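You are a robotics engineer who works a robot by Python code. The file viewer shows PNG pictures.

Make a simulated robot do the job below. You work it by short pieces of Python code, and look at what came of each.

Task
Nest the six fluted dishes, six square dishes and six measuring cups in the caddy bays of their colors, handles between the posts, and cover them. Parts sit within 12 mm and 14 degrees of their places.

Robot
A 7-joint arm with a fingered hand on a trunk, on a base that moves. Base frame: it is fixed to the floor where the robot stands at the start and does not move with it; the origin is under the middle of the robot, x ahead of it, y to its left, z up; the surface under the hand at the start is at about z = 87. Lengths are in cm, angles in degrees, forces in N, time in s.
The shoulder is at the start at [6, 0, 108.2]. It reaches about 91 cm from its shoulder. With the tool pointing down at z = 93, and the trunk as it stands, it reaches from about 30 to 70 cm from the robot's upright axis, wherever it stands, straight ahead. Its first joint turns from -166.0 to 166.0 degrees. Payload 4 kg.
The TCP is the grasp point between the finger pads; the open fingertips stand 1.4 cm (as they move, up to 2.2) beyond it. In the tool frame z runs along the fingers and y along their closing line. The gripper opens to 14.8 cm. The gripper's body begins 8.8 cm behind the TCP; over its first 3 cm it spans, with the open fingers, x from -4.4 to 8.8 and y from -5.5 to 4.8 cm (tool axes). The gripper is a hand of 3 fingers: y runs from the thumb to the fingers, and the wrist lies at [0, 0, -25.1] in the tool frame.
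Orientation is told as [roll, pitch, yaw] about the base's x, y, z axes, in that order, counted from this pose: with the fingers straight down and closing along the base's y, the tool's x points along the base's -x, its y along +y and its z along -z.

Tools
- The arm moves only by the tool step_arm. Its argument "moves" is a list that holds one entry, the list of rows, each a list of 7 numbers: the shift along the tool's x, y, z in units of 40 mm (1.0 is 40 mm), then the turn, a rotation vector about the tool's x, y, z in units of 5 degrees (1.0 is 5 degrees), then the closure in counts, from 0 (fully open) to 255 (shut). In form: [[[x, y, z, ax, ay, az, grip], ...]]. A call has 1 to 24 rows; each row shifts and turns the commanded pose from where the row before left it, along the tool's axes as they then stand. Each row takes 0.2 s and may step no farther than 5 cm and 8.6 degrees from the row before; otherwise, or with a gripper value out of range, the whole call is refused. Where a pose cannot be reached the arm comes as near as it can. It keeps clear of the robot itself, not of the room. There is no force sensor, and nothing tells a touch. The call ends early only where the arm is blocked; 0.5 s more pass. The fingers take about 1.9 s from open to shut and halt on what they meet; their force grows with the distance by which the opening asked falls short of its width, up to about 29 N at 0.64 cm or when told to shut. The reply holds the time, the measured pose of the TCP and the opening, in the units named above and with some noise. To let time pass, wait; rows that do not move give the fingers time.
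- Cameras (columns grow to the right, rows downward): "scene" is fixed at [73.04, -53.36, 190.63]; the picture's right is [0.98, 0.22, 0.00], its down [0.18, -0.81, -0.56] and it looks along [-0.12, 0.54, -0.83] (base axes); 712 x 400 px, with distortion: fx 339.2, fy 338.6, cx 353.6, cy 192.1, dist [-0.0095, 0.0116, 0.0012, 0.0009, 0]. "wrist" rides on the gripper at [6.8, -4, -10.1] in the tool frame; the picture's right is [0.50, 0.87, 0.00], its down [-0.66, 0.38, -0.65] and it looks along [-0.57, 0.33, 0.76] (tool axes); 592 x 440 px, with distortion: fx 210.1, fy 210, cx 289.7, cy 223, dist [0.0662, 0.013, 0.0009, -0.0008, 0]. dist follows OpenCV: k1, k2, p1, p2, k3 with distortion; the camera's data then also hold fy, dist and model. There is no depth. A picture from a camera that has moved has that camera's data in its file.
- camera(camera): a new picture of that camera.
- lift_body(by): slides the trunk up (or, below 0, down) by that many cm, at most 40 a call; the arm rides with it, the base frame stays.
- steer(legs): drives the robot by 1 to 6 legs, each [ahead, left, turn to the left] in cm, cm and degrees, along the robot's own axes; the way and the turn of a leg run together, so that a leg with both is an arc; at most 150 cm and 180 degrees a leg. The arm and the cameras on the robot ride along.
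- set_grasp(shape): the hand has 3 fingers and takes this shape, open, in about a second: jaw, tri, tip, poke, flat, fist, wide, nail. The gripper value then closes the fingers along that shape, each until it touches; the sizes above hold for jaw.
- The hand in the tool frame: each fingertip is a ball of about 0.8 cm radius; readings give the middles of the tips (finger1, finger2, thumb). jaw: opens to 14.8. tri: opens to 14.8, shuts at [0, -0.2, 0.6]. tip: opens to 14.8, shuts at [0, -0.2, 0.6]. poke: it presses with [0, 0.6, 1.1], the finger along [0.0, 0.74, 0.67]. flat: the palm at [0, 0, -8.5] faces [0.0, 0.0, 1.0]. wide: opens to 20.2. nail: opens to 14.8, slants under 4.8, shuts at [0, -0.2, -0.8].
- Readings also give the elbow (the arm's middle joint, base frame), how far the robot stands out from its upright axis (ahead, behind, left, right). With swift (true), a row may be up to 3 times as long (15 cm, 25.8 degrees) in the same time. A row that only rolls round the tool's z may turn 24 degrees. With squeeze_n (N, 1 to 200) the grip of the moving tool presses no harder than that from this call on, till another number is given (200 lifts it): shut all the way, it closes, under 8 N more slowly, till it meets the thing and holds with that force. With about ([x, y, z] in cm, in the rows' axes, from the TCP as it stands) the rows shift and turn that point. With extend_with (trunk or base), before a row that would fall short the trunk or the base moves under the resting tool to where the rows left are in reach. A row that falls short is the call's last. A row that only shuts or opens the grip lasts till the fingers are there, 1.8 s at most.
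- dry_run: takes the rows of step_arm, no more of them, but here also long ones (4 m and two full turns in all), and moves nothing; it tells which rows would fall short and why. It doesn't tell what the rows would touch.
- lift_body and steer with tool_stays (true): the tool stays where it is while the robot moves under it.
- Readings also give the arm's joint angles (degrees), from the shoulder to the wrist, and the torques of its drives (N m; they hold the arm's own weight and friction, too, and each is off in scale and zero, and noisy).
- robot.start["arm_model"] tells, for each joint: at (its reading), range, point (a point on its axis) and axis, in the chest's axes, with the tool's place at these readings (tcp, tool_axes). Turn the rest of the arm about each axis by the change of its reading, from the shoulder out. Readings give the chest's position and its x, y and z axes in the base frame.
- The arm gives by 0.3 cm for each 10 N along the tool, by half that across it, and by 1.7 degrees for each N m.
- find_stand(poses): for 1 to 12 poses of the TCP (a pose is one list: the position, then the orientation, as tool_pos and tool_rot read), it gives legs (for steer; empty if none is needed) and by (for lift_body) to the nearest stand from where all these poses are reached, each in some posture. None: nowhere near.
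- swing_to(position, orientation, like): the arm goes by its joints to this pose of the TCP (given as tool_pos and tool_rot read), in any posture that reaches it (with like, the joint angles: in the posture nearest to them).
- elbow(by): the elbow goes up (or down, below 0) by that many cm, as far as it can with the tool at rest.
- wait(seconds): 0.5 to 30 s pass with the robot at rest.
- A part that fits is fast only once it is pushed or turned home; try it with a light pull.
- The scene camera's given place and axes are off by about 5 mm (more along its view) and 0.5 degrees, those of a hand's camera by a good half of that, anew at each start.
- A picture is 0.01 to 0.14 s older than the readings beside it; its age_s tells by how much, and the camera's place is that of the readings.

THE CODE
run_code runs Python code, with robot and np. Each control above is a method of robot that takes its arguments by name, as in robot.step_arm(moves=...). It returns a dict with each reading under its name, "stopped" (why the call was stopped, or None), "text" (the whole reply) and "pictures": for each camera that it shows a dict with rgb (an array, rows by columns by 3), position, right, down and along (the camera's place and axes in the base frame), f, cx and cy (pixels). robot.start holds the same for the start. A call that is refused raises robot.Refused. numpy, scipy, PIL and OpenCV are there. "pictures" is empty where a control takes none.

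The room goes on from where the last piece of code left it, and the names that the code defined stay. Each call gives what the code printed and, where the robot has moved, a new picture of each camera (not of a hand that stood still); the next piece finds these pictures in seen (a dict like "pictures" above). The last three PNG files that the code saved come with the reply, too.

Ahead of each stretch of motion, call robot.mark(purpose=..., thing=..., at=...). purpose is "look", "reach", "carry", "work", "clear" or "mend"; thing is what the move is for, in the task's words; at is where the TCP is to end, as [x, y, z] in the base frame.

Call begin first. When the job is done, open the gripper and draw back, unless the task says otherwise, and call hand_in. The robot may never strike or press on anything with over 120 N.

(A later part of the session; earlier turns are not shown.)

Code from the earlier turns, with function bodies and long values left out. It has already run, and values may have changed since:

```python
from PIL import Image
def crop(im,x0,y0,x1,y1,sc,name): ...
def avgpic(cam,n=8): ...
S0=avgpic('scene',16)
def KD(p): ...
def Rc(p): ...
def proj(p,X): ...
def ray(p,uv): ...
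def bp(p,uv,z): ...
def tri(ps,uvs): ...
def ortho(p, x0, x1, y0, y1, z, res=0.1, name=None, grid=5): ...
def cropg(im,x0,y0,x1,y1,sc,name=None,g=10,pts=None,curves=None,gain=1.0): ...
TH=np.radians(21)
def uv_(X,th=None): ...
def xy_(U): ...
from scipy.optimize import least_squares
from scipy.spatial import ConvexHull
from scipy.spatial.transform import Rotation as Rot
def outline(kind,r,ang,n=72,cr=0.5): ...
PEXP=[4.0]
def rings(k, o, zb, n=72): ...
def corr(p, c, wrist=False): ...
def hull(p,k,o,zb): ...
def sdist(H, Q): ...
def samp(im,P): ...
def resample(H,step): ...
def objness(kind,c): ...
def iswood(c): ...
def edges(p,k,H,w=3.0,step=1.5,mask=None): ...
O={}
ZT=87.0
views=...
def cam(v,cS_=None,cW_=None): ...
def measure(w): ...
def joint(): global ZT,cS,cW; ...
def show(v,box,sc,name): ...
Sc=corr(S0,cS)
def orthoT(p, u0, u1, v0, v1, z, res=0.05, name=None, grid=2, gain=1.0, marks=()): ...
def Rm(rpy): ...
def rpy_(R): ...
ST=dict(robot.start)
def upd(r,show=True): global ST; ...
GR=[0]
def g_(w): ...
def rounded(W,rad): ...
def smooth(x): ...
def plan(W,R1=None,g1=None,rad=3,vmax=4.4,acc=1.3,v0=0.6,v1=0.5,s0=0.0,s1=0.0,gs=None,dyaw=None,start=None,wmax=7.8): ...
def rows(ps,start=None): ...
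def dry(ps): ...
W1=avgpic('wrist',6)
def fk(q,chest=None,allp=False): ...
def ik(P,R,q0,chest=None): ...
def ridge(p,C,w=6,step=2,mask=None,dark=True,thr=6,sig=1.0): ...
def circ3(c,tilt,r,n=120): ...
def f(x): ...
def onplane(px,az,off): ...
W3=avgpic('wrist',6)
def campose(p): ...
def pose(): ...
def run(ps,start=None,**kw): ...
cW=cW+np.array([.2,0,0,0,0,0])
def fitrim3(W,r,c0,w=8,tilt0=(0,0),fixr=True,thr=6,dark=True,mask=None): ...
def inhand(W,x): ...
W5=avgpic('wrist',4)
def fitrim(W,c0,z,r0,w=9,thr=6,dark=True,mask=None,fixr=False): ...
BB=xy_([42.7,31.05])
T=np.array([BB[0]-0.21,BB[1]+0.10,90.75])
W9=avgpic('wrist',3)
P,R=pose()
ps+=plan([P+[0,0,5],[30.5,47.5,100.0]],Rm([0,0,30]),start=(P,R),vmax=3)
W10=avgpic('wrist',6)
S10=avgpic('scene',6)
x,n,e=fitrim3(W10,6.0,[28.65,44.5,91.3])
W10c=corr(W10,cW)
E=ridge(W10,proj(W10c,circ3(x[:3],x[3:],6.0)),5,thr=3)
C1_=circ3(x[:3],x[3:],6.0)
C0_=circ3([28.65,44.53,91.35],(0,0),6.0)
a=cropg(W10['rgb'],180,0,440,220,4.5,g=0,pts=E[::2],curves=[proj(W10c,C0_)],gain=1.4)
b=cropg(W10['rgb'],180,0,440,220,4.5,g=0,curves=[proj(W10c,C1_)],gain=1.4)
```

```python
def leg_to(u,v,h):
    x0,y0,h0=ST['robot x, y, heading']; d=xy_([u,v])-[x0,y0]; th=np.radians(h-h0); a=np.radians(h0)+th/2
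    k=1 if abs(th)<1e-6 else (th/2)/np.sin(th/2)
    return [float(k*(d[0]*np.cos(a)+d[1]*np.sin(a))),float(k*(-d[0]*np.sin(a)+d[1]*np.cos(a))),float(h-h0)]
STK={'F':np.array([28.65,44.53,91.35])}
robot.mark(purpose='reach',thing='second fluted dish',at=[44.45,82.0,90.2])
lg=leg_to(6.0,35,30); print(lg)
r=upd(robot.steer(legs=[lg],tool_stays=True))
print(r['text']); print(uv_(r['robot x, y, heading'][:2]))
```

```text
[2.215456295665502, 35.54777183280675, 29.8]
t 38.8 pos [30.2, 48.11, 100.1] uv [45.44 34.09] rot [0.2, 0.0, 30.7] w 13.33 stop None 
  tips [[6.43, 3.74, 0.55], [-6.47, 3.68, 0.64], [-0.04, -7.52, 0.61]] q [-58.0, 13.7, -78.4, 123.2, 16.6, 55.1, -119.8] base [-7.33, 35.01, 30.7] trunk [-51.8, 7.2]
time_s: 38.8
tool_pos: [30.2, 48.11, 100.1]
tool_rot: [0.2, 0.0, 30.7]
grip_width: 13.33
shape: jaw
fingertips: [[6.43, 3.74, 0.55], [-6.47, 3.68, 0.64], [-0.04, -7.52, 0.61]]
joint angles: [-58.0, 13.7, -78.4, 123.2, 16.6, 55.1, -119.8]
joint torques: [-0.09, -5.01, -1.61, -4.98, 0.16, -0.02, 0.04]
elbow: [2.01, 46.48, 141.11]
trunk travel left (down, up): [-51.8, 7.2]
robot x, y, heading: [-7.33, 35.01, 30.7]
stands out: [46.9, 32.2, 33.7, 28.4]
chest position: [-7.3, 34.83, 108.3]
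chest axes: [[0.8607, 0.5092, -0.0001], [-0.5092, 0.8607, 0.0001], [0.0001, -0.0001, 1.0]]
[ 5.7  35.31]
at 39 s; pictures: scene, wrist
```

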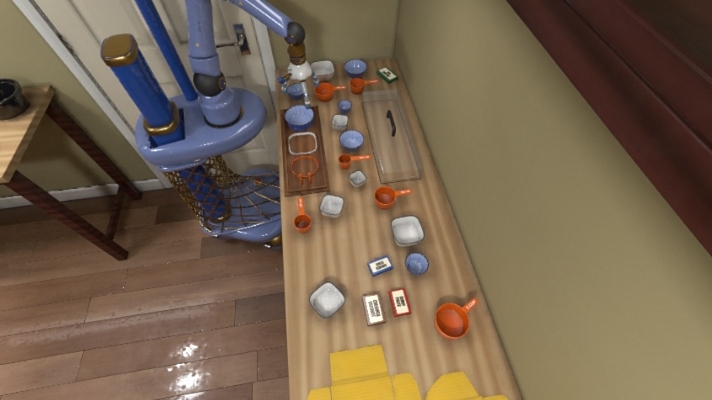

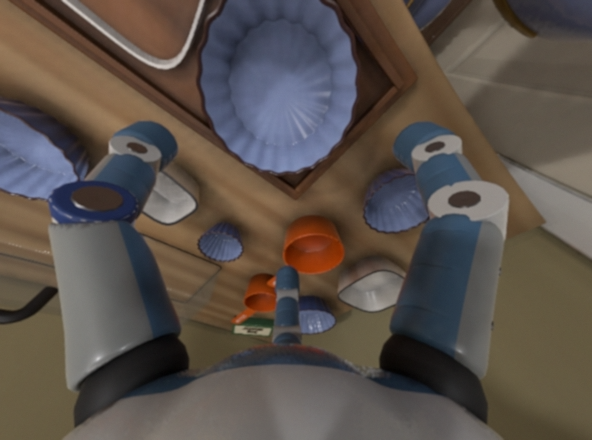

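```python
from scipy.ndimage import gaussian_filter1d
def shape3(kind,c,tilt,r,ang,n=160):
    Rt=Rot.from_rotvec(np.radians([tilt[0],tilt[1],0])).as_matrix(); q=outline(kind,r,ang,n)
    return np.c_[q,np.zeros(n)]@Rt.T+c
def inner(W,kind,C,w,step=2,mask=None):
    H=C[ConvexHull(C).vertices]; P,N=resample(H,step); s=np.arange(-w-4,w+4.01,0.25)
    im=W.get('rgbf',W['rgb']).astype(np.float32); c=samp(im,P[:,None]+N[:,None]*s[None,:,None]); out=[]
    for i in range(len(P)):
        if not(3<P[i,0]<im.shape[1]-4 and 3<P[i,1]<im.shape[0]-4): continue
        if mask is not None and mask[int(P[i,1]),int(P[i,0])]: continue
        f=gaussian_filter1d(c[i,:,2],2); g=np.log(f[:-8]+15)-np.log(f[8:]+15); ss=s[4:-4]; gl=f[:-8]-f[8:]
        j=np.argmax(np.where(np.abs(ss)<=w,gl,-1e9))
        if g[j]<0.15 or abs(ss[j])>w-.2: continue
        ci=c[i,max(0,j-6)]
        if kind=='F' and not(ci[2]>ci[0]*1.12 and ci[1]<ci[0]*1.25): continue
        if kind=='S' and not(ci[2]>ci[0]*0.8 and ci[2]<ci[0]*1.12 and ci[2]>70): continue
        out.append(P[i]+N[i]*ss[j])
    return np.array(out).reshape(-1,2)
def sres(kind,L,r,ang):
    if kind!='S': return np.hypot(L[:,0],L[:,1])-r
    c,s=np.cos(ang),np.sin(ang); a=np.abs(L[:,0]*c+L[:,1]*s); b=np.abs(-L[:,0]*s+L[:,1]*c); e=PEXP[0]
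    return (a**e+b**e)**(1/e)-r
def fit(W,kind,c,r,ang=0,tilt=(0,0),free='xyr',ws=(9,5,3),mask=None,p=None,name=None):
    """free: letters of x y z r a t"""
    p=corr(W,cW) if p is None else p
    x=np.r_[c,tilt,r,ang].astype(float); idx=[i for i,l in enumerate('xyzttra') if l in free]
    for w in ws:
        C=proj(p,shape3(kind,x[:3],x[3:5],x[5],x[6]))
        E=ridge(W,C,w,dark=False,thr=3,mask=mask) if kind=='C' else inner(W,kind,C,w,mask=mask); d=ray(p,E)
        def f(y):
            xx=x.copy(); xx[idx]=y; Rt=Rot.from_rotvec(np.radians([xx[3],xx[4],0])).as_matrix(); n=Rt[:,2]
            t=((xx[:3]-p['position'])@n)/(d@n); return sres(kind,(p['position']+d*t[:,None]-xx[:3])@Rt,xx[5],xx[6])
        s=least_squares(f,x[idx],loss='cauchy',f_scale=.1); x[idx]=s.x
    C=proj(p,shape3(kind,x[:3],x[3:5],x[5],x[6]))
    print('  fit',kind,'c',x[:3],'uv',uv_(x[:2]),'tilt',x[3:5],'r %.2f ang %.1f n %d res %.3f'%(x[5],np.degrees(x[6]),len(E),np.median(np.abs(s.fun))))
    if name:
        lo,hi=C.min(0)-35,C.max(0)+35; sc=max(2,min(8,int(900/max(hi-lo))))
        cropg(W['rgb'],*lo,*hi,sc,name,g=0,pts=E[::3],curves=[np.r_[C,C[:1]]],gain=1.2)
    return x
for W,z in [(W1,90.65),(W3,90.65),(W5,90.65)]: fit(W,'F',np.r_[campose(W)[0][:2],z],5.9)
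fit(W10,'F',STK['F'],5.88,free='xyzt')
W11=avgpic('wrist',4); fit(W11,'F',STK['F'],5.88,free='xyzt'); fit(W11,'F',STK['F'],5.88,free='xy')
# handles of the cups: azimuth from the scene picture
HT={'C1':(476,299.5),'C2':(346,87.3),'C3':(412.3,191),'C4':(378.3,80.8),'C5':(300,196.3),'C6':(370.8,157)}
HA={}
for k,q in HT.items():
    X=bp(Sc,q,ZT+O[k][4])[0]; d=X[:2]-O[k][:2]; HA[k]=np.degrees(np.arctan2(d[1],d[0])); print(k,round(HA[k],1),np.hypot(*d))
LEFT=set(O)-{'F1'}
def obstacles(skip):
    ob={}
    for k in LEFT-set(skip):
        q=outline(k[0],O[k][2],O[k][5],72)+O[k][:2]
        if k[0]=='C':
            a=np.radians(HA[k]); e=np.array([np.cos(a),np.sin(a)]); n=np.array([-e[1],e[0]])
            q=np.r_[q,[O[k][:2]+e*t+n*s for t in np.arange(O[k][2],10,.5) for s in(-.95,.95)]]
        ob[k]=q
    ob['lid']=xy_(np.array([(u,v) for u in(70.4,86.2) for v in np.arange(-5.5,40,.5)]+[(u,v) for v in(-5.5,39.8) for u in np.arange(70.4,86.2,.5)]))
    ob['posts']=np.concatenate([outline('F',.45,0,12)+xy_(p) for p in([41.45,-1.65],[44.6,-1.6])])
    for t,c in STK.items():
        if t not in skip: ob['stack'+t]=outline(t,{'F':6.15,'S':5.8,'C':4.7}[t],TH,72)+c[:2]
    return ob
def clear(c,w,yaw,skip):
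    ob=obstacles(skip); best=(99,'')
    for a in (-90,30,150):
        f=np.array(c[:2])+(w/2+.9)*np.array([np.cos(np.radians(yaw+a)),np.sin(np.radians(yaw+a))])
        for k,q in ob.items(): best=min(best,(round(float(np.linalg.norm(q-f,axis=1).min()-1.05),1),k))
    return best
print([(y,clear(O['F2'],12.5,y,['F2'])) for y in range(0,70,10)])
P,R=pose(); c=O['F2']
ps=plan([[c[0]-.5,c[1]-1,100],[c[0],c[1],96]],Rm([0,0,38]),g_(12.5),s1=2)
print(dry(ps+[(np.r_[c[:2],90],ps[-1][1],0)]))
```

```text
fit F c [62.71 -3.58 90.65] uv [ 57.26 -25.81] tilt [0. 0.] r 5.83 ang 0.0 n 218 res 0.052
  fit F c [66.14  1.7  90.65] uv [ 62.36 -22.11] tilt [0. 0.] r 5.87 ang 0.0 n 243 res 0.053
  fit F c [65.98  0.97 90.65] uv [ 61.95 -22.74] tilt [0. 0.] r 5.84 ang 0.0 n 239 res 0.053
  fit F c [28.6  44.6  91.25] uv [42.68 31.39] tilt [-1.04 -0.11] r 5.88 ang 0.0 n 229 res 0.053
  fit F c [28.68 44.31 91.3 ] uv [42.66 31.09] tilt [-1.2  -0.32] r 5.88 ang 0.0 n 217 res 0.052
  fit F c [28.68 44.26 91.35] uv [42.64 31.04] tilt [0. 0.] r 5.88 ang 0.0 n 217 res 0.049
C1 48.0 9.804840522184222
C2 17.2 9.904981519727254
C3 22.1 9.938557558666977
C4 20.2 9.809687093119582
C5 111.1 9.970289180780975
C6 17.0 9.989937232427234
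[(0, (1.7, 'C4')), (10, (1.2, 'C4')), (20, (1.2, 'C4')), (30, (1.6, 'C4')), (40, (1.6, 'S1')), (50, (1.4, 'S1')), (60, (1.4, 'S1'))]
every row is in reach
fingertips at the last pose, as now bent (base frame): [[37.1, 81.0, 89.5], [47.3, 89.0, 89.5], [49.1, 76.1, 89.5]]
at 39 s; pictures: scene, wrist
```

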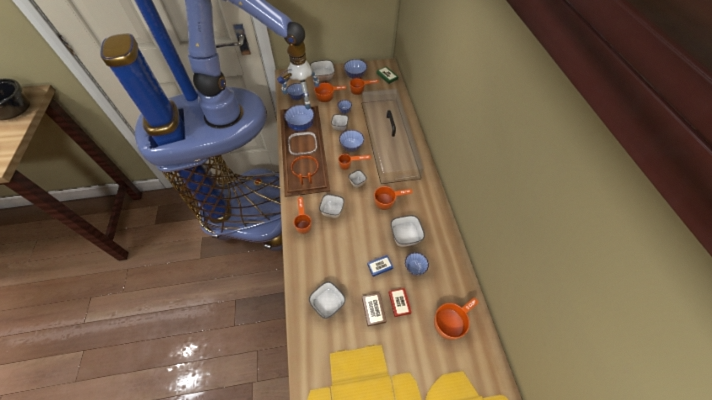

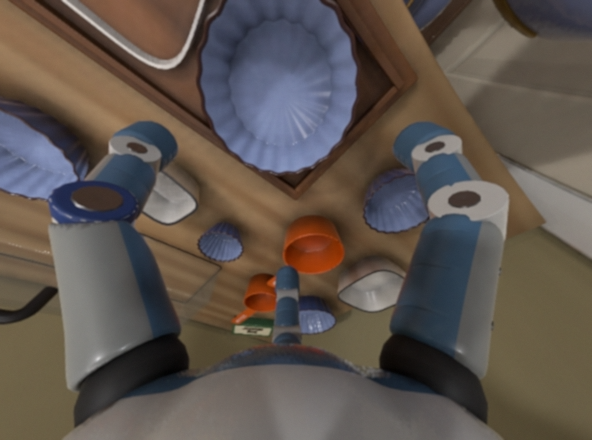

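```python
STK['F']=np.array([28.68,44.28,91.3])
run(ps)
W=avgpic('wrist',4); WS={'F2':W}
X=fit(W,'F',np.r_[O['F2'][:2],ZT+O['F2'][4]],5.3,name='a.png')
```

```text
t 41.6 pos [44.39, 82.09, 96.14] uv [70.86 60.73] rot [0.1, 0.1, 37.8] w 12.53 stop None 
  tips [[6.06, 3.5, 0.54], [-6.11, 3.46, 0.56], [0.0, -7.04, 0.59]] q [-23.9, 67.4, -45.0, 31.4, 40.8, 89.5, -94.9] base [-7.33, 35.0, 30.7] trunk [-51.8, 7.2]
  cam pose [44.36 82.14 96.17] [-0.12  0.21 37.85] err [-0.09  0.15  0.17] g 40
  fit F c [44.09 82.07 90.58] uv [70.57 60.81] tilt [0. 0.] r 5.25 ang 0.0 n 205 res 0.052
at 42 s; pictures: scene, wrist, a.png
```

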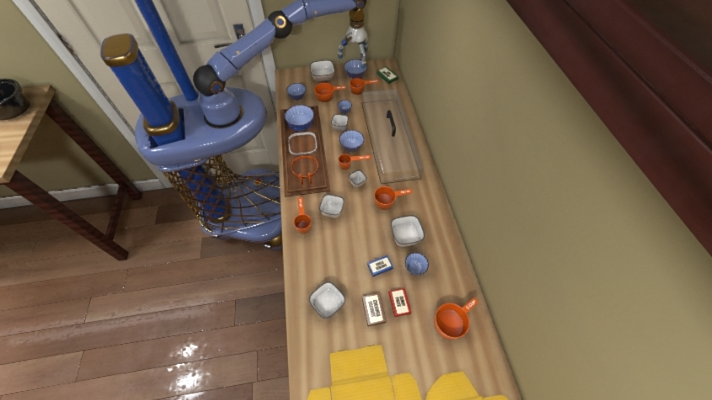

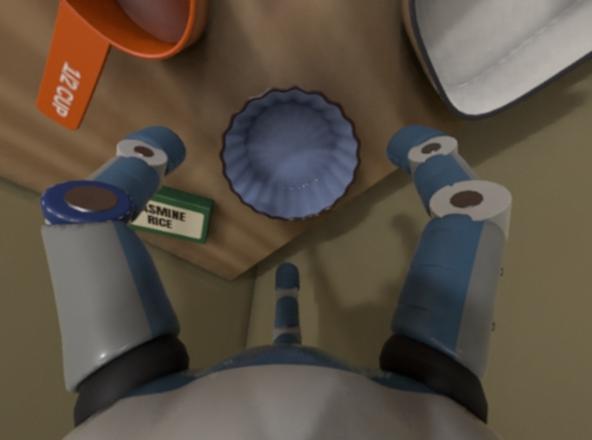

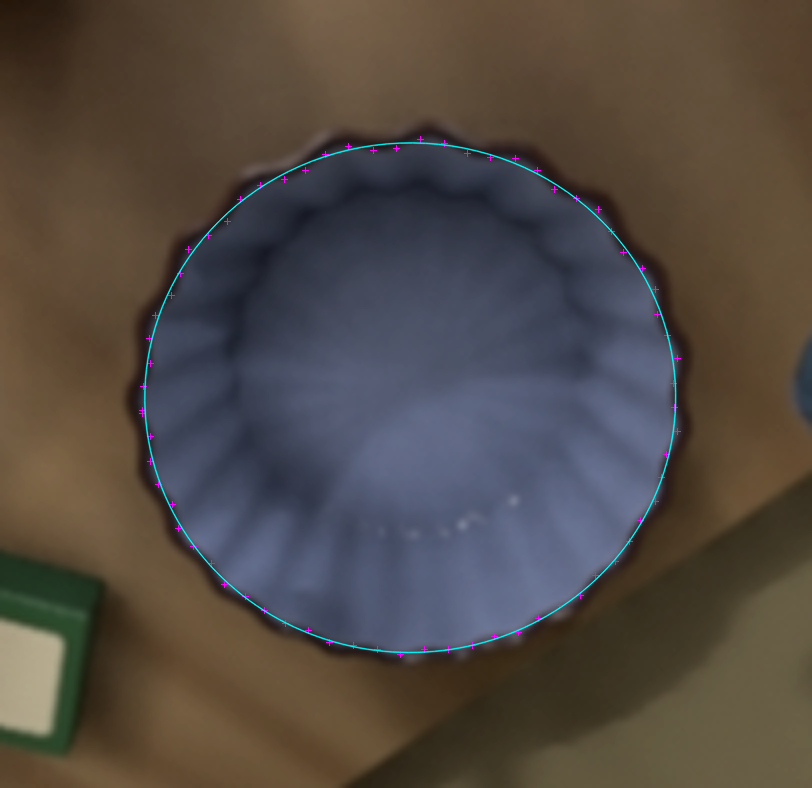

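```python
def held(kind,r,ang=0,dz=.45,name=None,n=3,free='xyzt',ws=(9,5,3)):
    W=avgpic('wrist',n); P,R=campose(W)
    x=fit(W,kind,P+[0,0,dz],r,ang,free=free,name=name,ws=ws); o,t=inhand(W,x[:5]); print('  in hand',o,t,'tips r',[round(float(np.hypot(*q[:2])),2) for q in ST['fingertips']])
    return W,x,o
def grip(T,R,w,sq=8):
    ps=plan([T+[0,0,2.5],T],R,vmax=2.2,v1=0.35,s1=2)
    ps.append((T,R,g_(w))); return run(ps,squeeze_n=sq)
R=Rm([0,0,38]); T=np.r_[X[:2],90.05]+R@[0.08,0,0]
grip(T,R,9.6)
W,x,o=held('F',5.25)
```

```text
t 44.1 pos [44.07, 81.9, 89.94] uv [70.49 60.67] rot [0.0, -0.1, 38.3] w 9.76 stop None 
  tips [[4.85, 2.67, 0.62], [-4.79, 2.78, 0.66], [-0.07, -5.95, 0.61]] q [-28.5, 69.2, -47.2, 43.2, 44.2, 79.6, -100.0] base [-7.33, 35.0, 30.7] trunk [-51.8, 7.2]
  cam pose [44.08 82.04 89.87] [-0.28 -0.19 38.31] err [ 0.05  0.02 -0.18] g 90
  fit F c [44.12 81.99 90.57] uv [70.57 60.73] tilt [-0.14 -0.12] r 5.25 ang 0.0 n 262 res 0.053
  in hand [-0.   -0.07 -0.7 ] [-0.18 -0.1 ] tips r [5.54, 5.54, 5.95]
at 44 s; pictures: scene, wrist
```

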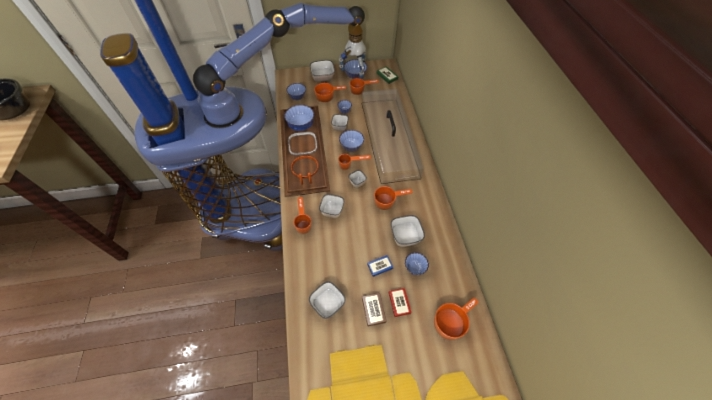

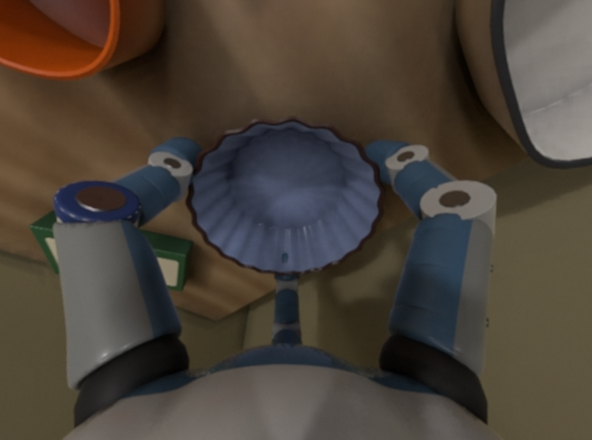

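```python
def carry(tgt,R1,top=99.5,rad=4,**kw):
    P,R=pose(); tgt=np.array(tgt,float)
    ps=plan([[P[0],P[1],top],[tgt[0],tgt[1],max(top,tgt[2]+2.5)],tgt],R1,rad=rad,v0=0.35,acc=1.1,s0=3,s1=1,**kw)
    t=dry(ps)
    if not t.startswith('every'): raise RuntimeError(t)
    return run(ps)
c=STK['F']
robot.mark(purpose='carry',thing='second fluted dish',at=[float(c[0]),float(c[1]),92.8])
carry([c[0],c[1],96.3],Rm([0,0,25]))
W,x,o=held('F',5.25,dz=.7)
cropg(W['rgb'],120,20,470,320,3.5,'a.png',g=0,curves=[proj(corr(W,cW),shape3('F',STK['F'],(0,0),5.85,0))],gain=1.3)
```

```text
t 47.8 pos [28.58, 44.2, 96.18] uv [42.52 31.02] rot [0.4, 0.1, 24.9] w 9.72 stop None 
  tips [[4.85, 2.67, 0.62], [-4.71, 2.58, 0.65], [0.01, -5.89, 0.66]] q [-50.9, 14.1, -76.5, 131.0, 19.2, 47.4, -122.8] base [-7.33, 35.0, 30.7] trunk [-51.8, 7.2]
  cam pose [28.64 44.22 96.2 ] [ 0.16  0.08 24.95] err [-0.04 -0.06 -0.1 ] g 90
  fit F c [28.69 44.16 96.95] uv [42.61 30.95] tilt [0.01 0.08] r 5.25 ang 0.0 n 263 res 0.054
  in hand [-0.02 -0.07 -0.74] [0.   0.12] tips r [5.54, 5.37, 5.89]
at 48 s; pictures: scene, wrist, a.png
```

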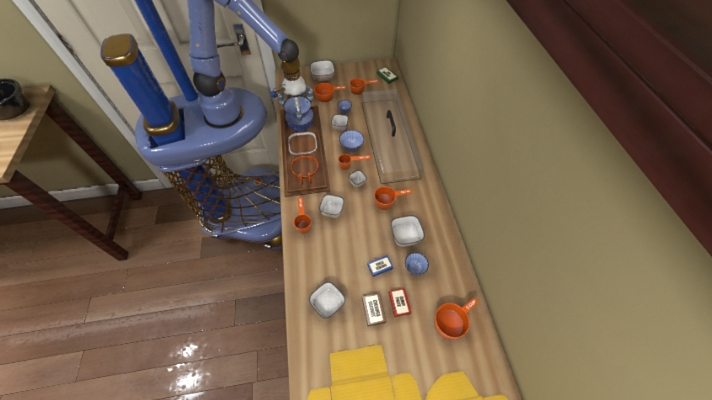

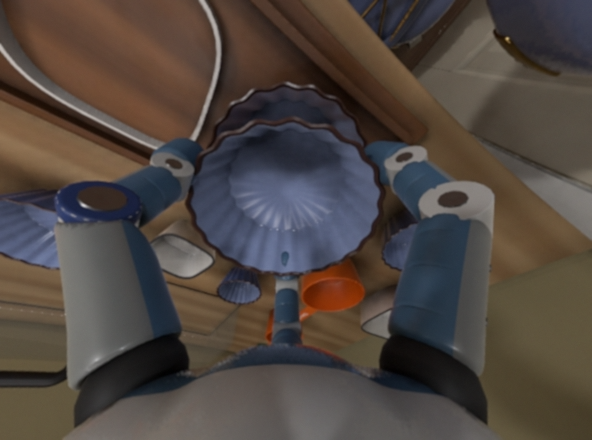

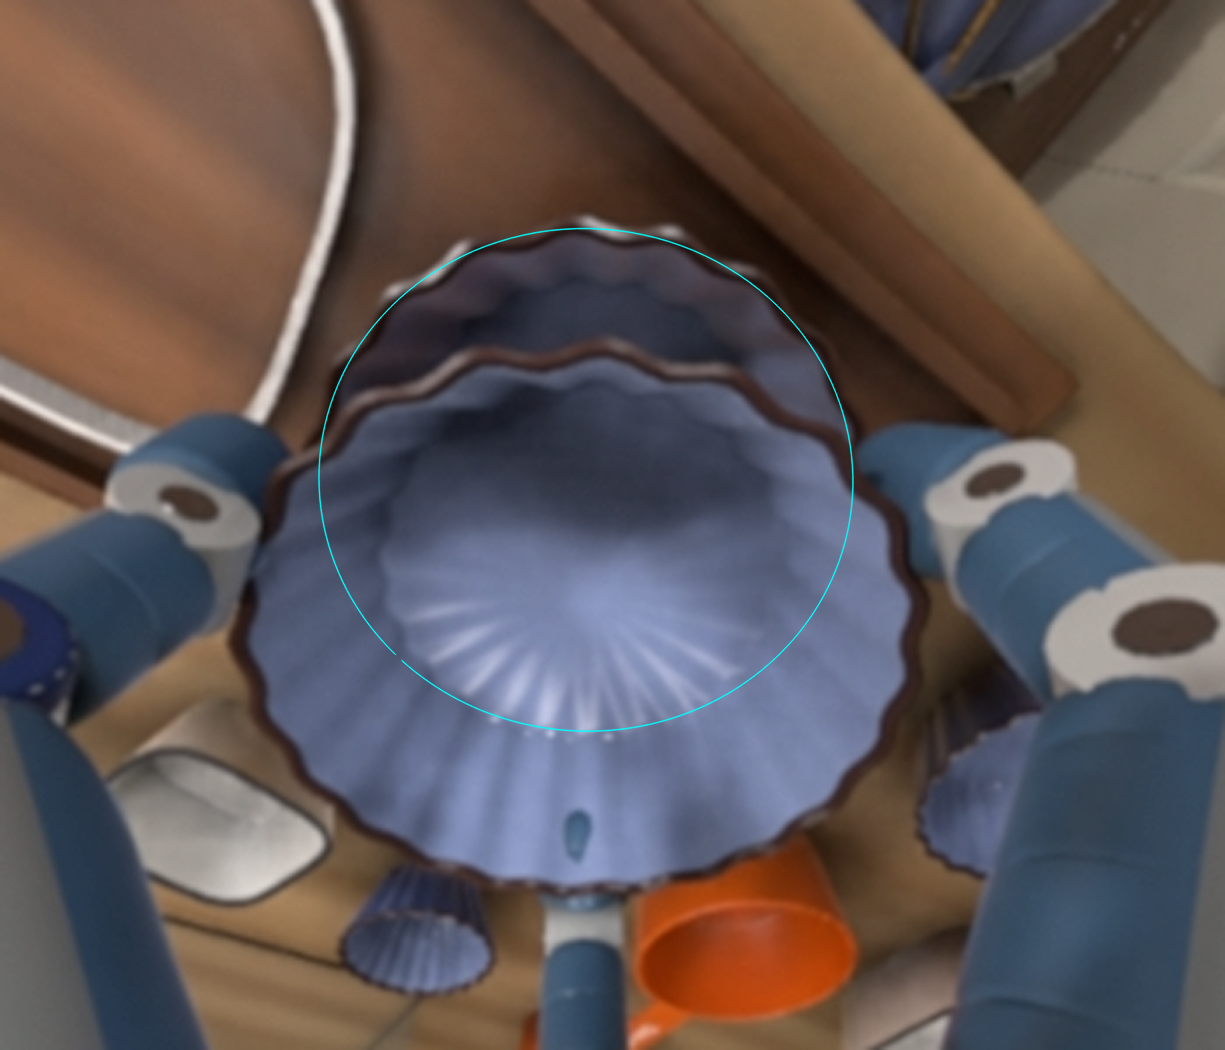

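```python
def release(T,R,w0,w1,thing,up=(0,0,5),step=0.6,R1=None):
    P0,R0_=pose()
    ps=plan([T+[0,0,1.5],T],R,vmax=1.6,v1=0.25,s1=1.5,start=(P0,R0_)); run(ps,start=(P0,R0_))
    P,Rr=pose(); robot.mark(purpose='clear',thing=thing,at=[float(a) for a in P+up])
    ws=list(np.arange(w0+step,w1-0.3,step))+[w1]
    ps=[(P,Rr,g_(w)) for w in ws]; GR[0]=g_(w1)
    ps+=plan([P+[0,0,3],P+up],R if R1 is None else R1,start=(P,Rr),vmax=2.5,s0=2.5)
    return run(ps,start=(P,Rr))
R=Rm([0,0,25]); c=STK['F']+[0.05,0.1,0]
T=np.r_[c[:2],92.8]-R@np.r_[o[:2],0]
release(T,R,9.6,12.0,'second fluted dish',up=(0.5,-0.5,5))
W=avgpic('wrist',4); x=fit(W,'F',STK['F']+[0,0,.2],5.25,free='xyzt',ws=(5,4,3),name='a.png')
```

```text
t 48.9 pos [28.81, 44.51, 92.96] uv [42.85 31.23] rot [0.3, 0.0, 24.9] w 9.66 stop None 
  tips [[4.85, 2.67, 0.62], [-4.71, 2.58, 0.65], [-0.04, -6.1, 0.57]] q [-42.2, 19.7, -68.2, 132.9, 27.6, 43.0, -130.0] base [-7.33, 35.0, 30.7] trunk [-51.8, 7.2]
  cam pose [28.69 44.55 93.01] [ 0.15  0.05 24.92] err [0.01 0.12 0.21] g 90
t 56.7 pos [29.19, 43.97, 97.92] uv [43.01 30.59] rot [0.3, 0.0, 24.9] w 11.86 stop None 
  tips [[5.93, 3.44, 0.62], [-5.85, 3.33, 0.6], [0.04, -6.8, 0.55]] q [-54.1, 12.9, -80.3, 128.7, 17.0, 50.5, -121.3] base [-7.33, 35.0, 30.7] trunk [-51.8, 7.2]
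  cam pose [29.22 44.1  97.95] [ 0.27  0.02 24.89] err [ 0.03  0.05 -0.07] g 48
  fit F c [28.45 44.63 91.8 ] uv [42.56 31.46] tilt [-0.53 -0.25] r 5.25 ang 0.0 n 192 res 0.050
at 57 s; pictures: scene, wrist, a.png
```

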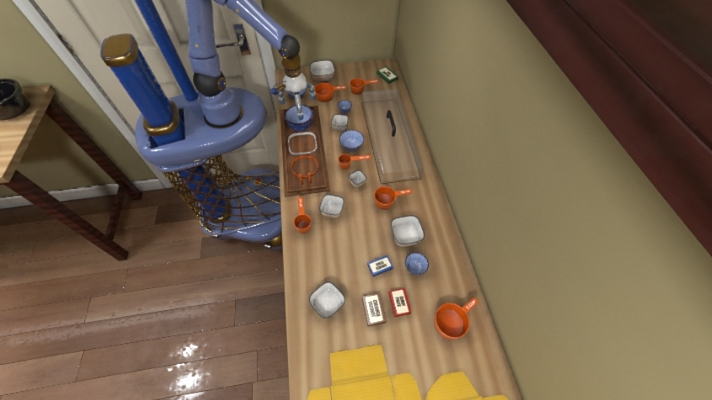

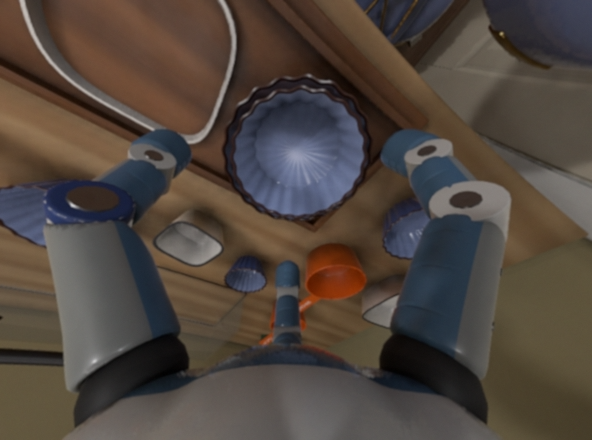

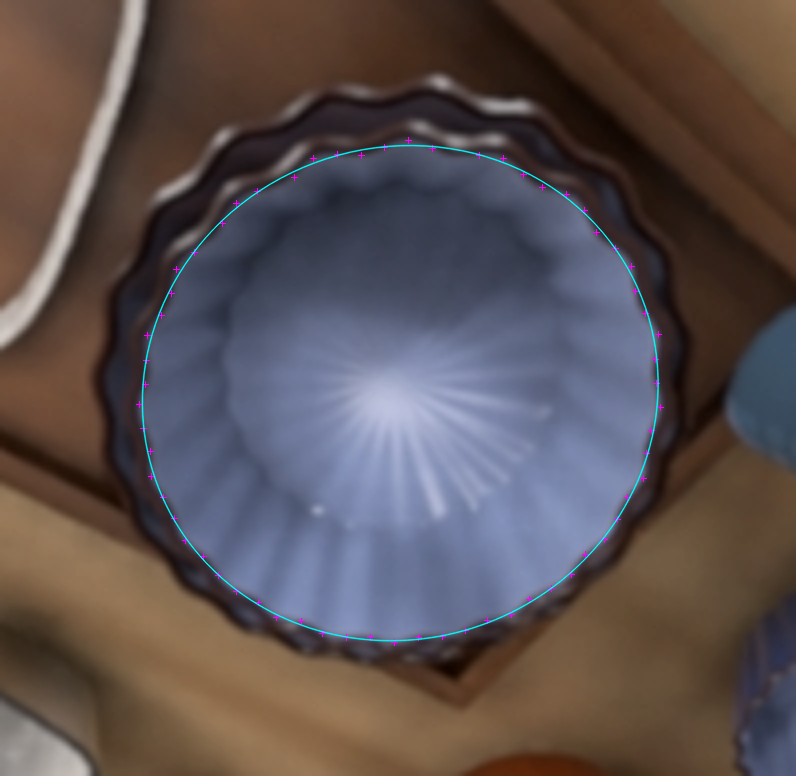

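```python
LEFT-={'F2'}; STK['F']=np.array([28.5,44.55,91.8])
def release(T,R,w0,w1,thing,up=(0,0,5),n=3,R1=None):
    P0,R0_=pose()
    ps=plan([T+[0,0,1.5],T],R,vmax=1.6,v1=0.25,s1=1.5,start=(P0,R0_)); run(ps,start=(P0,R0_))
    letgo(w0,w1,thing,up,n,R1)
def letgo(w0,w1,thing,up=(0,0,5),n=3,R1=None,hold=3):
    P,Rr=pose(); robot.mark(purpose='clear',thing=thing,at=[float(a) for a in P+up])
    ws=list(np.linspace(w0,w1,n+1)[1:])+[w1]*hold
    ps=[(P+[0,0,0.012*(i+1)],Rr,g_(w)) for i,w in enumerate(ws)]; GR[0]=g_(w1)
    ps+=plan([P+[0,0,3],P+up],Rr if R1 is None else R1,start=(ps[-1][0],Rr),vmax=2.5,v0=0.4,s0=2.5)
    return run(ps,start=(P,Rr))
def reach(k,yaw,w,thing,hov=5.5,top=None,R1=None,off=(0,0),**kw):
    P,R=pose(); c=O[k]; z=ZT+c[4]; tgt=np.array([c[0]+off[0],c[1]+off[1],z+hov]); top=max(P[2],tgt[2])+1.5 if top is None else top
    robot.mark(purpose='reach',thing=thing,at=[float(c[0]),float(c[1]),float(z-.4)])
    d=tgt-P; ps=plan([np.r_[(P+d*0.2)[:2],top],np.r_[(P+d*0.92)[:2],top],tgt],Rm([0,0,yaw]) if R1 is None else R1,g_(w),rad=5,s1=1,gs=(0,6),**kw)
    t=dry(ps+[(np.r_[tgt[:2],z-.7],ps[-1][1],0)])
    if not t.startswith('every'): raise RuntimeError(t)
    run(ps); return avgpic('wrist',4)
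print([(y,clear(O['F3'],11.2,y,['F3'])) for y in range(-60,70,10)])
```

```text
[(-60, (2.5, 'S5')), (-50, (1.4, 'S5')), (-40, (0.5, 'S5')), (-30, (-0.1, 'S5')), (-20, (-0.1, 'S5')), (-10, (0.4, 'lid')), (0, (0.4, 'lid')), (10, (0.7, 'lid')), (20, (1.2, 'lid')), (30, (1.8, 'lid')), (40, (2.4, 'C6')), (50, (3.0, 'C6')), (60, (2.5, 'S5'))]
at 57 s; pictures: none, as the robot has not moved
```

```python
W=reach('F3',40,11.3,'third fluted dish',top=99)
X=fit(W,'F',np.r_[O['F3'][:2],90.5],4.65,name='a.png')
```

```text
t 59.3 pos [52.63, 36.69, 95.76] uv [62.28 15.39] rot [-0.2, 0.0, 40.1] w 11.29 stop None 
  tips [[5.56, 3.17, 0.63], [-5.6, 3.2, 0.6], [0.04, -6.52, 0.59]] q [3.7, 48.4, -48.8, 77.2, 36.6, 70.3, -154.3] base [-7.33, 35.0, 30.7] trunk [-51.8, 7.2]
  cam pose [52.73 36.71 95.69] [-0.34  0.01 40.2 ] err [-0.07 -0.1  -0.29] g 60
  fit F c [52.58 36.95 90.5 ] uv [62.33 15.66] tilt [0. 0.] r 4.63 ang 0.0 n 178 res 0.050
at 59 s; pictures: scene, wrist, a.png
```

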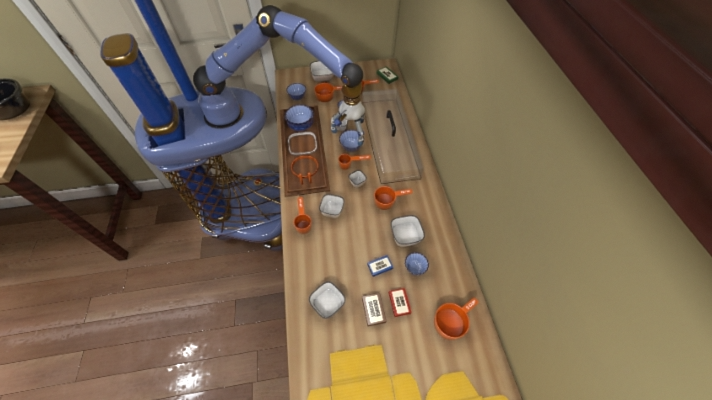

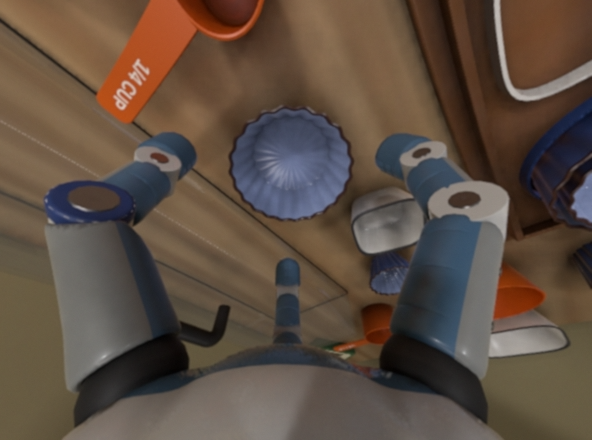

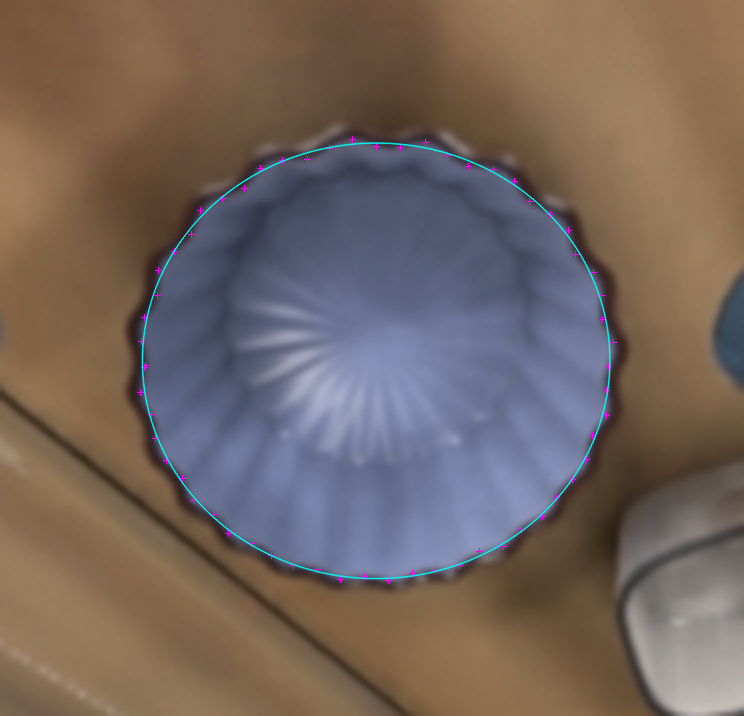

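```python
R=Rm([0,0,40]); T=np.r_[X[:2],90.15]+R@[0.05,0.03,0]
grip(T,R,8.35)
W,x,o=held('F',4.63)
```

```text
t 62.0 pos [52.59, 36.86, 90.29] uv [62.31 15.57] rot [0.4, -0.3, 39.7] w 8.82 stop None 
  tips [[4.29, 2.27, 0.65], [-4.38, 2.39, 0.58], [0.07, -5.47, 0.63]] q [4.2, 52.4, -46.7, 80.0, 39.9, 64.7, -156.0] base [-7.33, 35.0, 30.7] trunk [-51.8, 7.2]
  cam pose [52.62 37.08 90.31] [ 0.19 -0.09 39.77] err [0.09 0.13 0.16] g 111
  fit F c [52.79 36.95 90.66] uv [62.53 15.58] tilt [0.18 0.16] r 4.63 ang 0.0 n 225 res 0.053
  in hand [-0.05 -0.21 -0.35] [-0.1  -0.06] tips r [4.85, 4.99, 5.47]
at 62 s; pictures: scene, wrist
```

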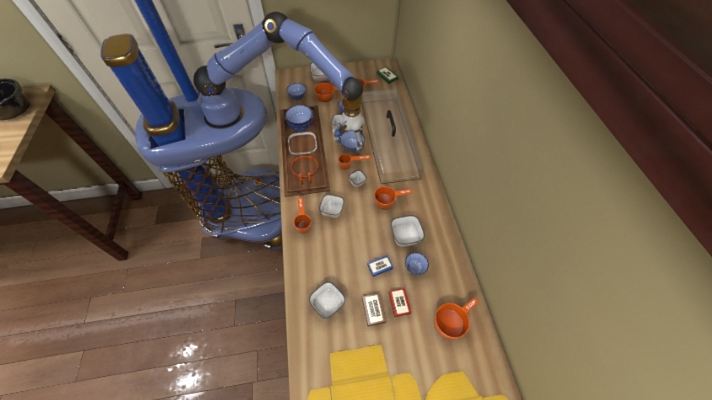

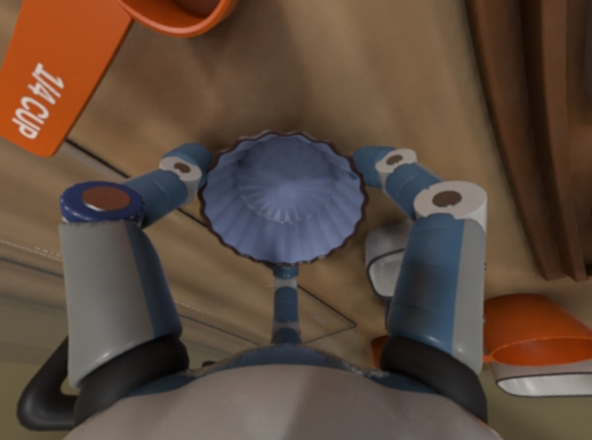

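```python
c=STK['F']
robot.mark(purpose='carry',thing='third fluted dish',at=[float(c[0]),float(c[1]),93.25])
carry([c[0],c[1],96.6],Rm([0,0,30]),top=98.5)
W,x,o=held('F',4.63,dz=.35)
cropg(W['rgb'],120,20,470,320,3.5,'a.png',g=0,curves=[proj(corr(W,cW),shape3('F',STK['F'],(0,0),5.25,0))],gain=1.3)
```

```text
t 64.8 pos [28.56, 44.32, 96.65] uv [42.55 31.14] rot [0.1, 0.0, 30.3] w 8.81 stop None 
  tips [[4.39, 2.43, 0.64], [-4.38, 2.39, 0.58], [-0.05, -5.44, 0.57]] q [-52.1, 10.9, -75.9, 131.2, 14.7, 46.9, -123.3] base [-7.33, 35.0, 30.7] trunk [-51.8, 7.2]
  cam pose [28.33 44.32 96.65] [-0.11 -0.14 30.3 ] err [-0.17 -0.23  0.05] g 111
  fit F c [28.47 44.21 97.03] uv [42.42 31.07] tilt [-0.04 -0.12] r 4.63 ang 0.0 n 222 res 0.055
  in hand [-0.06 -0.17 -0.38] [-0.06 -0.01] tips r [5.02, 4.99, 5.44]
at 65 s; pictures: scene, wrist, a.png
```

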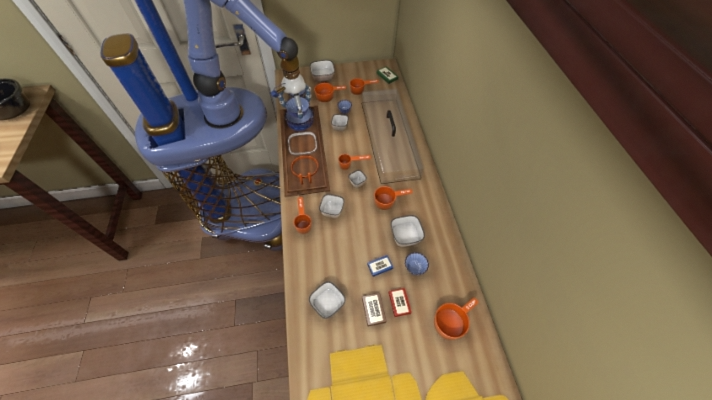

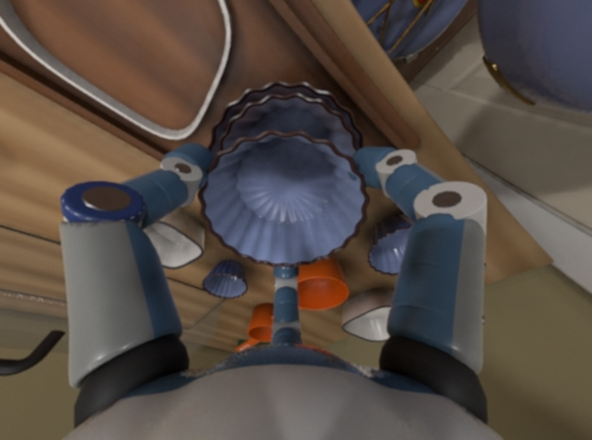

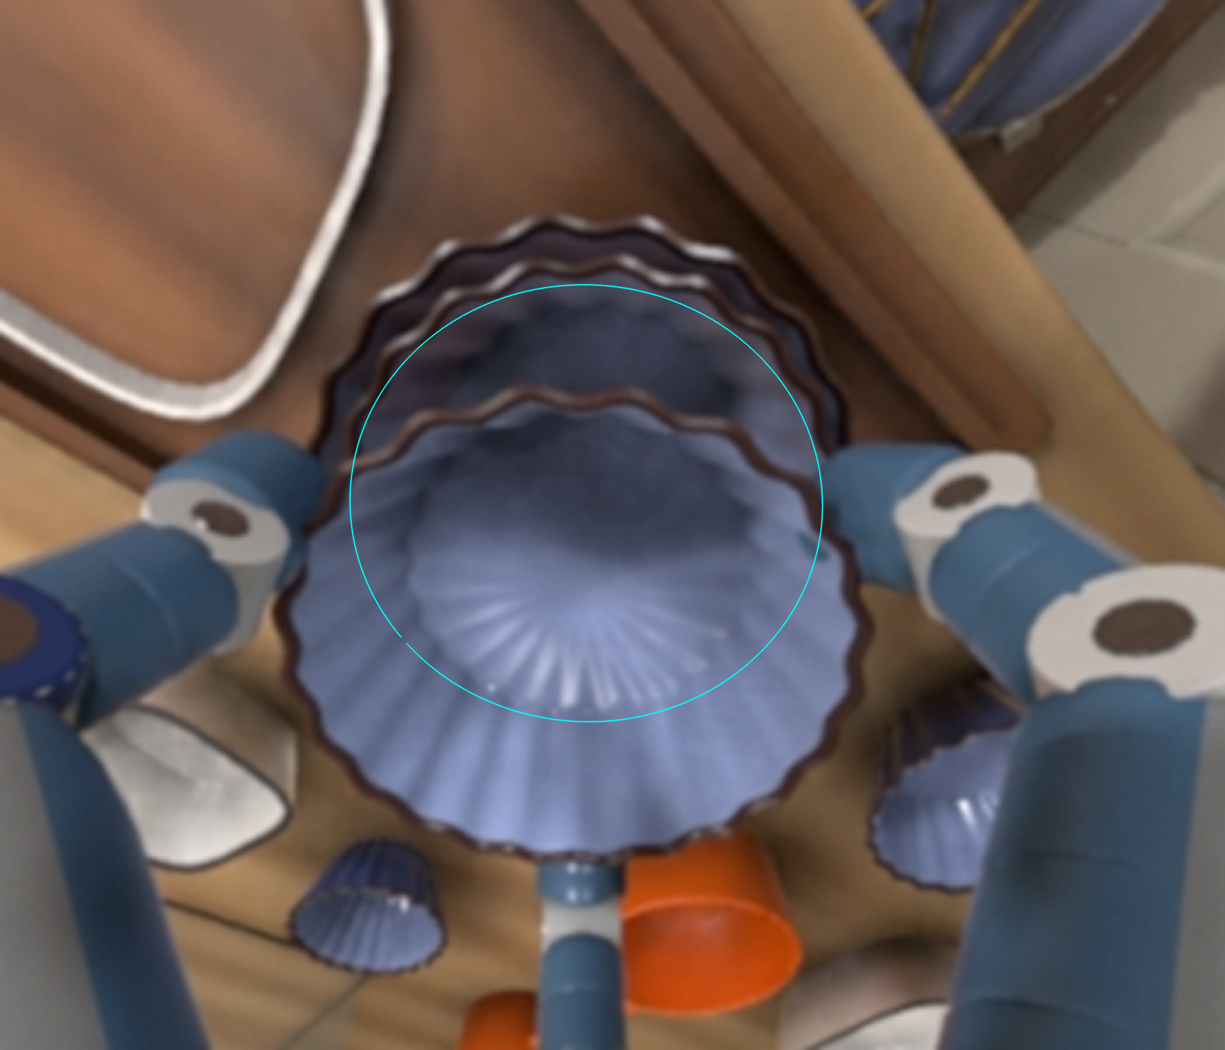

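```python
R=Rm([0,0,30]); c=np.array([28.52,44.45])
T=np.r_[c[:2],93.25]-R@np.r_[o[:2],0]
release(T,R,8.35,10.8,'third fluted dish',up=(-0.3,0.6,4.8))
W=avgpic('wrist',4); x=fit(W,'F',STK['F']+[0,0,.45],4.63,free='xyzt',ws=(5,4,3),name='a.png')
LEFT-={'F3'}
print([(y,clear(O['F4'],10,y,['F4'])) for y in range(-10,70,10)])
```

```text
t 65.8 pos [28.51, 44.65, 93.52] uv [42.62 31.47] rot [0.5, -0.1, 29.8] w 8.76 stop None 
  tips [[4.39, 2.43, 0.64], [-4.34, 2.57, 0.49], [-0.05, -5.44, 0.57]] q [-41.7, 16.8, -66.4, 133.0, 23.6, 42.7, -130.8] base [-7.33, 35.0, 30.7] trunk [-51.8, 7.2]
  cam pose [28.49 44.7  93.4 ] [ 0.27  0.   29.79] err [0.1  0.13 0.15] g 111
t 69.3 pos [28.23, 45.24, 98.12] uv [42.57 32.12] rot [0.1, 0.3, 29.8] w 10.65 stop None 
  tips [[5.32, 3.1, 0.62], [-5.28, 3.09, 0.53], [0.09, -6.23, 0.62]] q [-59.1, 8.1, -80.3, 129.8, 10.7, 49.6, -117.2] base [-7.33, 35.0, 30.7] trunk [-51.8, 7.2]
  cam pose [27.99 45.22 97.95] [ 0.04  0.3  29.7 ] err [-0.2  -0.08 -0.25] g 69
  fit F c [27.14 44.25 94.66] uv [41.2  31.58] tilt [-17.56   0.76] r 4.63 ang 0.0 n 122 res 0.057
[(-10, (1.5, 'C2')), (0, (2.0, 'C2')), (10, (2.8, 'C2')), (20, (3.7, 'C2')), (30, (4.2, 'stackF')), (40, (4.5, 'S1')), (50, (4.5, 'C2')), (60, (3.5, 'C2'))]
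at 69 s; pictures: scene, wrist, a.png
```

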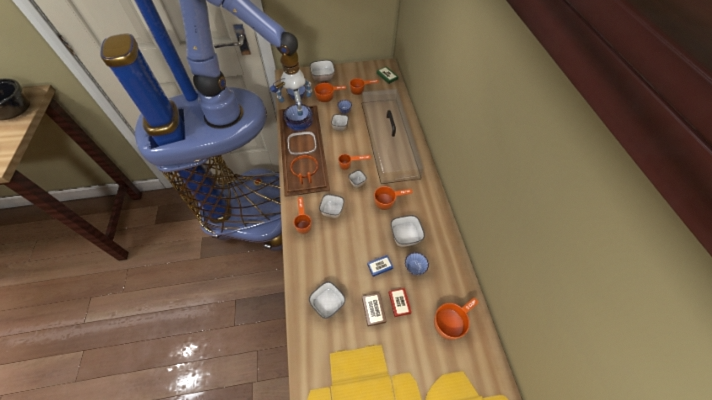

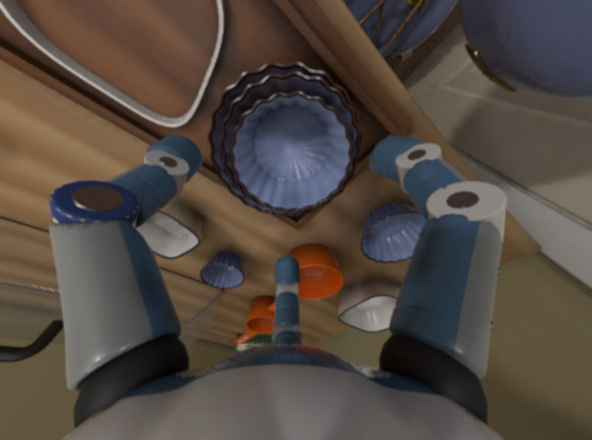

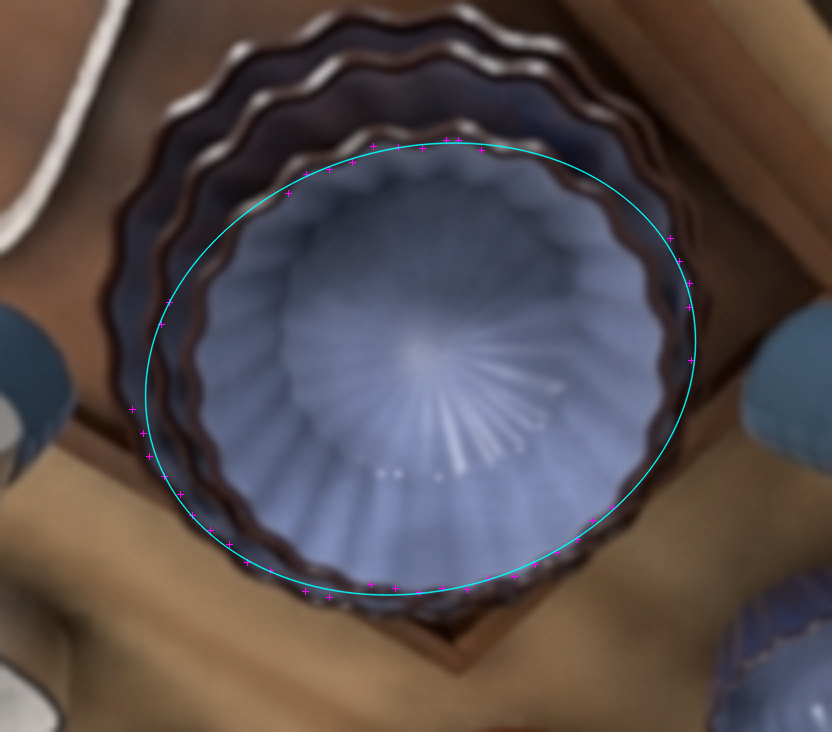

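```python
def fitstack(W,kind,c,r,ang=0,name=None):
    x=fit(W,kind,c,r,ang,free='xy'+('a' if kind=='S' else ''),ws=(9,5))
    x=fit(W,kind,x[:3],r,x[6],free='xyz'+('a' if kind=='S' else ''),ws=(4,3))
    return fit(W,kind,x[:3],r,x[6],free='xyzt'+('a' if kind=='S' else ''),ws=(3,3),name=name)
x=fitstack(W,'F',STK['F']+[0,.3,.45],4.63,name='a.png')
Sn=avgpic('scene',6)
Image.fromarray(np.concatenate([cropg(s_['rgb'],272,95,337,205,8,g=10,gain=1.3) for s_ in (S0,Sn)],1)).save('b.png')
```

```text
fit F c [27.45 44.91 92.25] uv [41.72 32.09] tilt [0. 0.] r 4.63 ang 0.0 n 160 res 0.087
  fit F c [27.51 45.04 91.95] uv [41.83 32.19] tilt [0. 0.] r 4.63 ang 0.0 n 172 res 0.048
  fit F c [27.5  45.04 91.99] uv [41.82 32.19] tilt [-0.75 -0.24] r 4.63 ang 0.0 n 173 res 0.051
at 69 s; pictures: a.png, b.png
```

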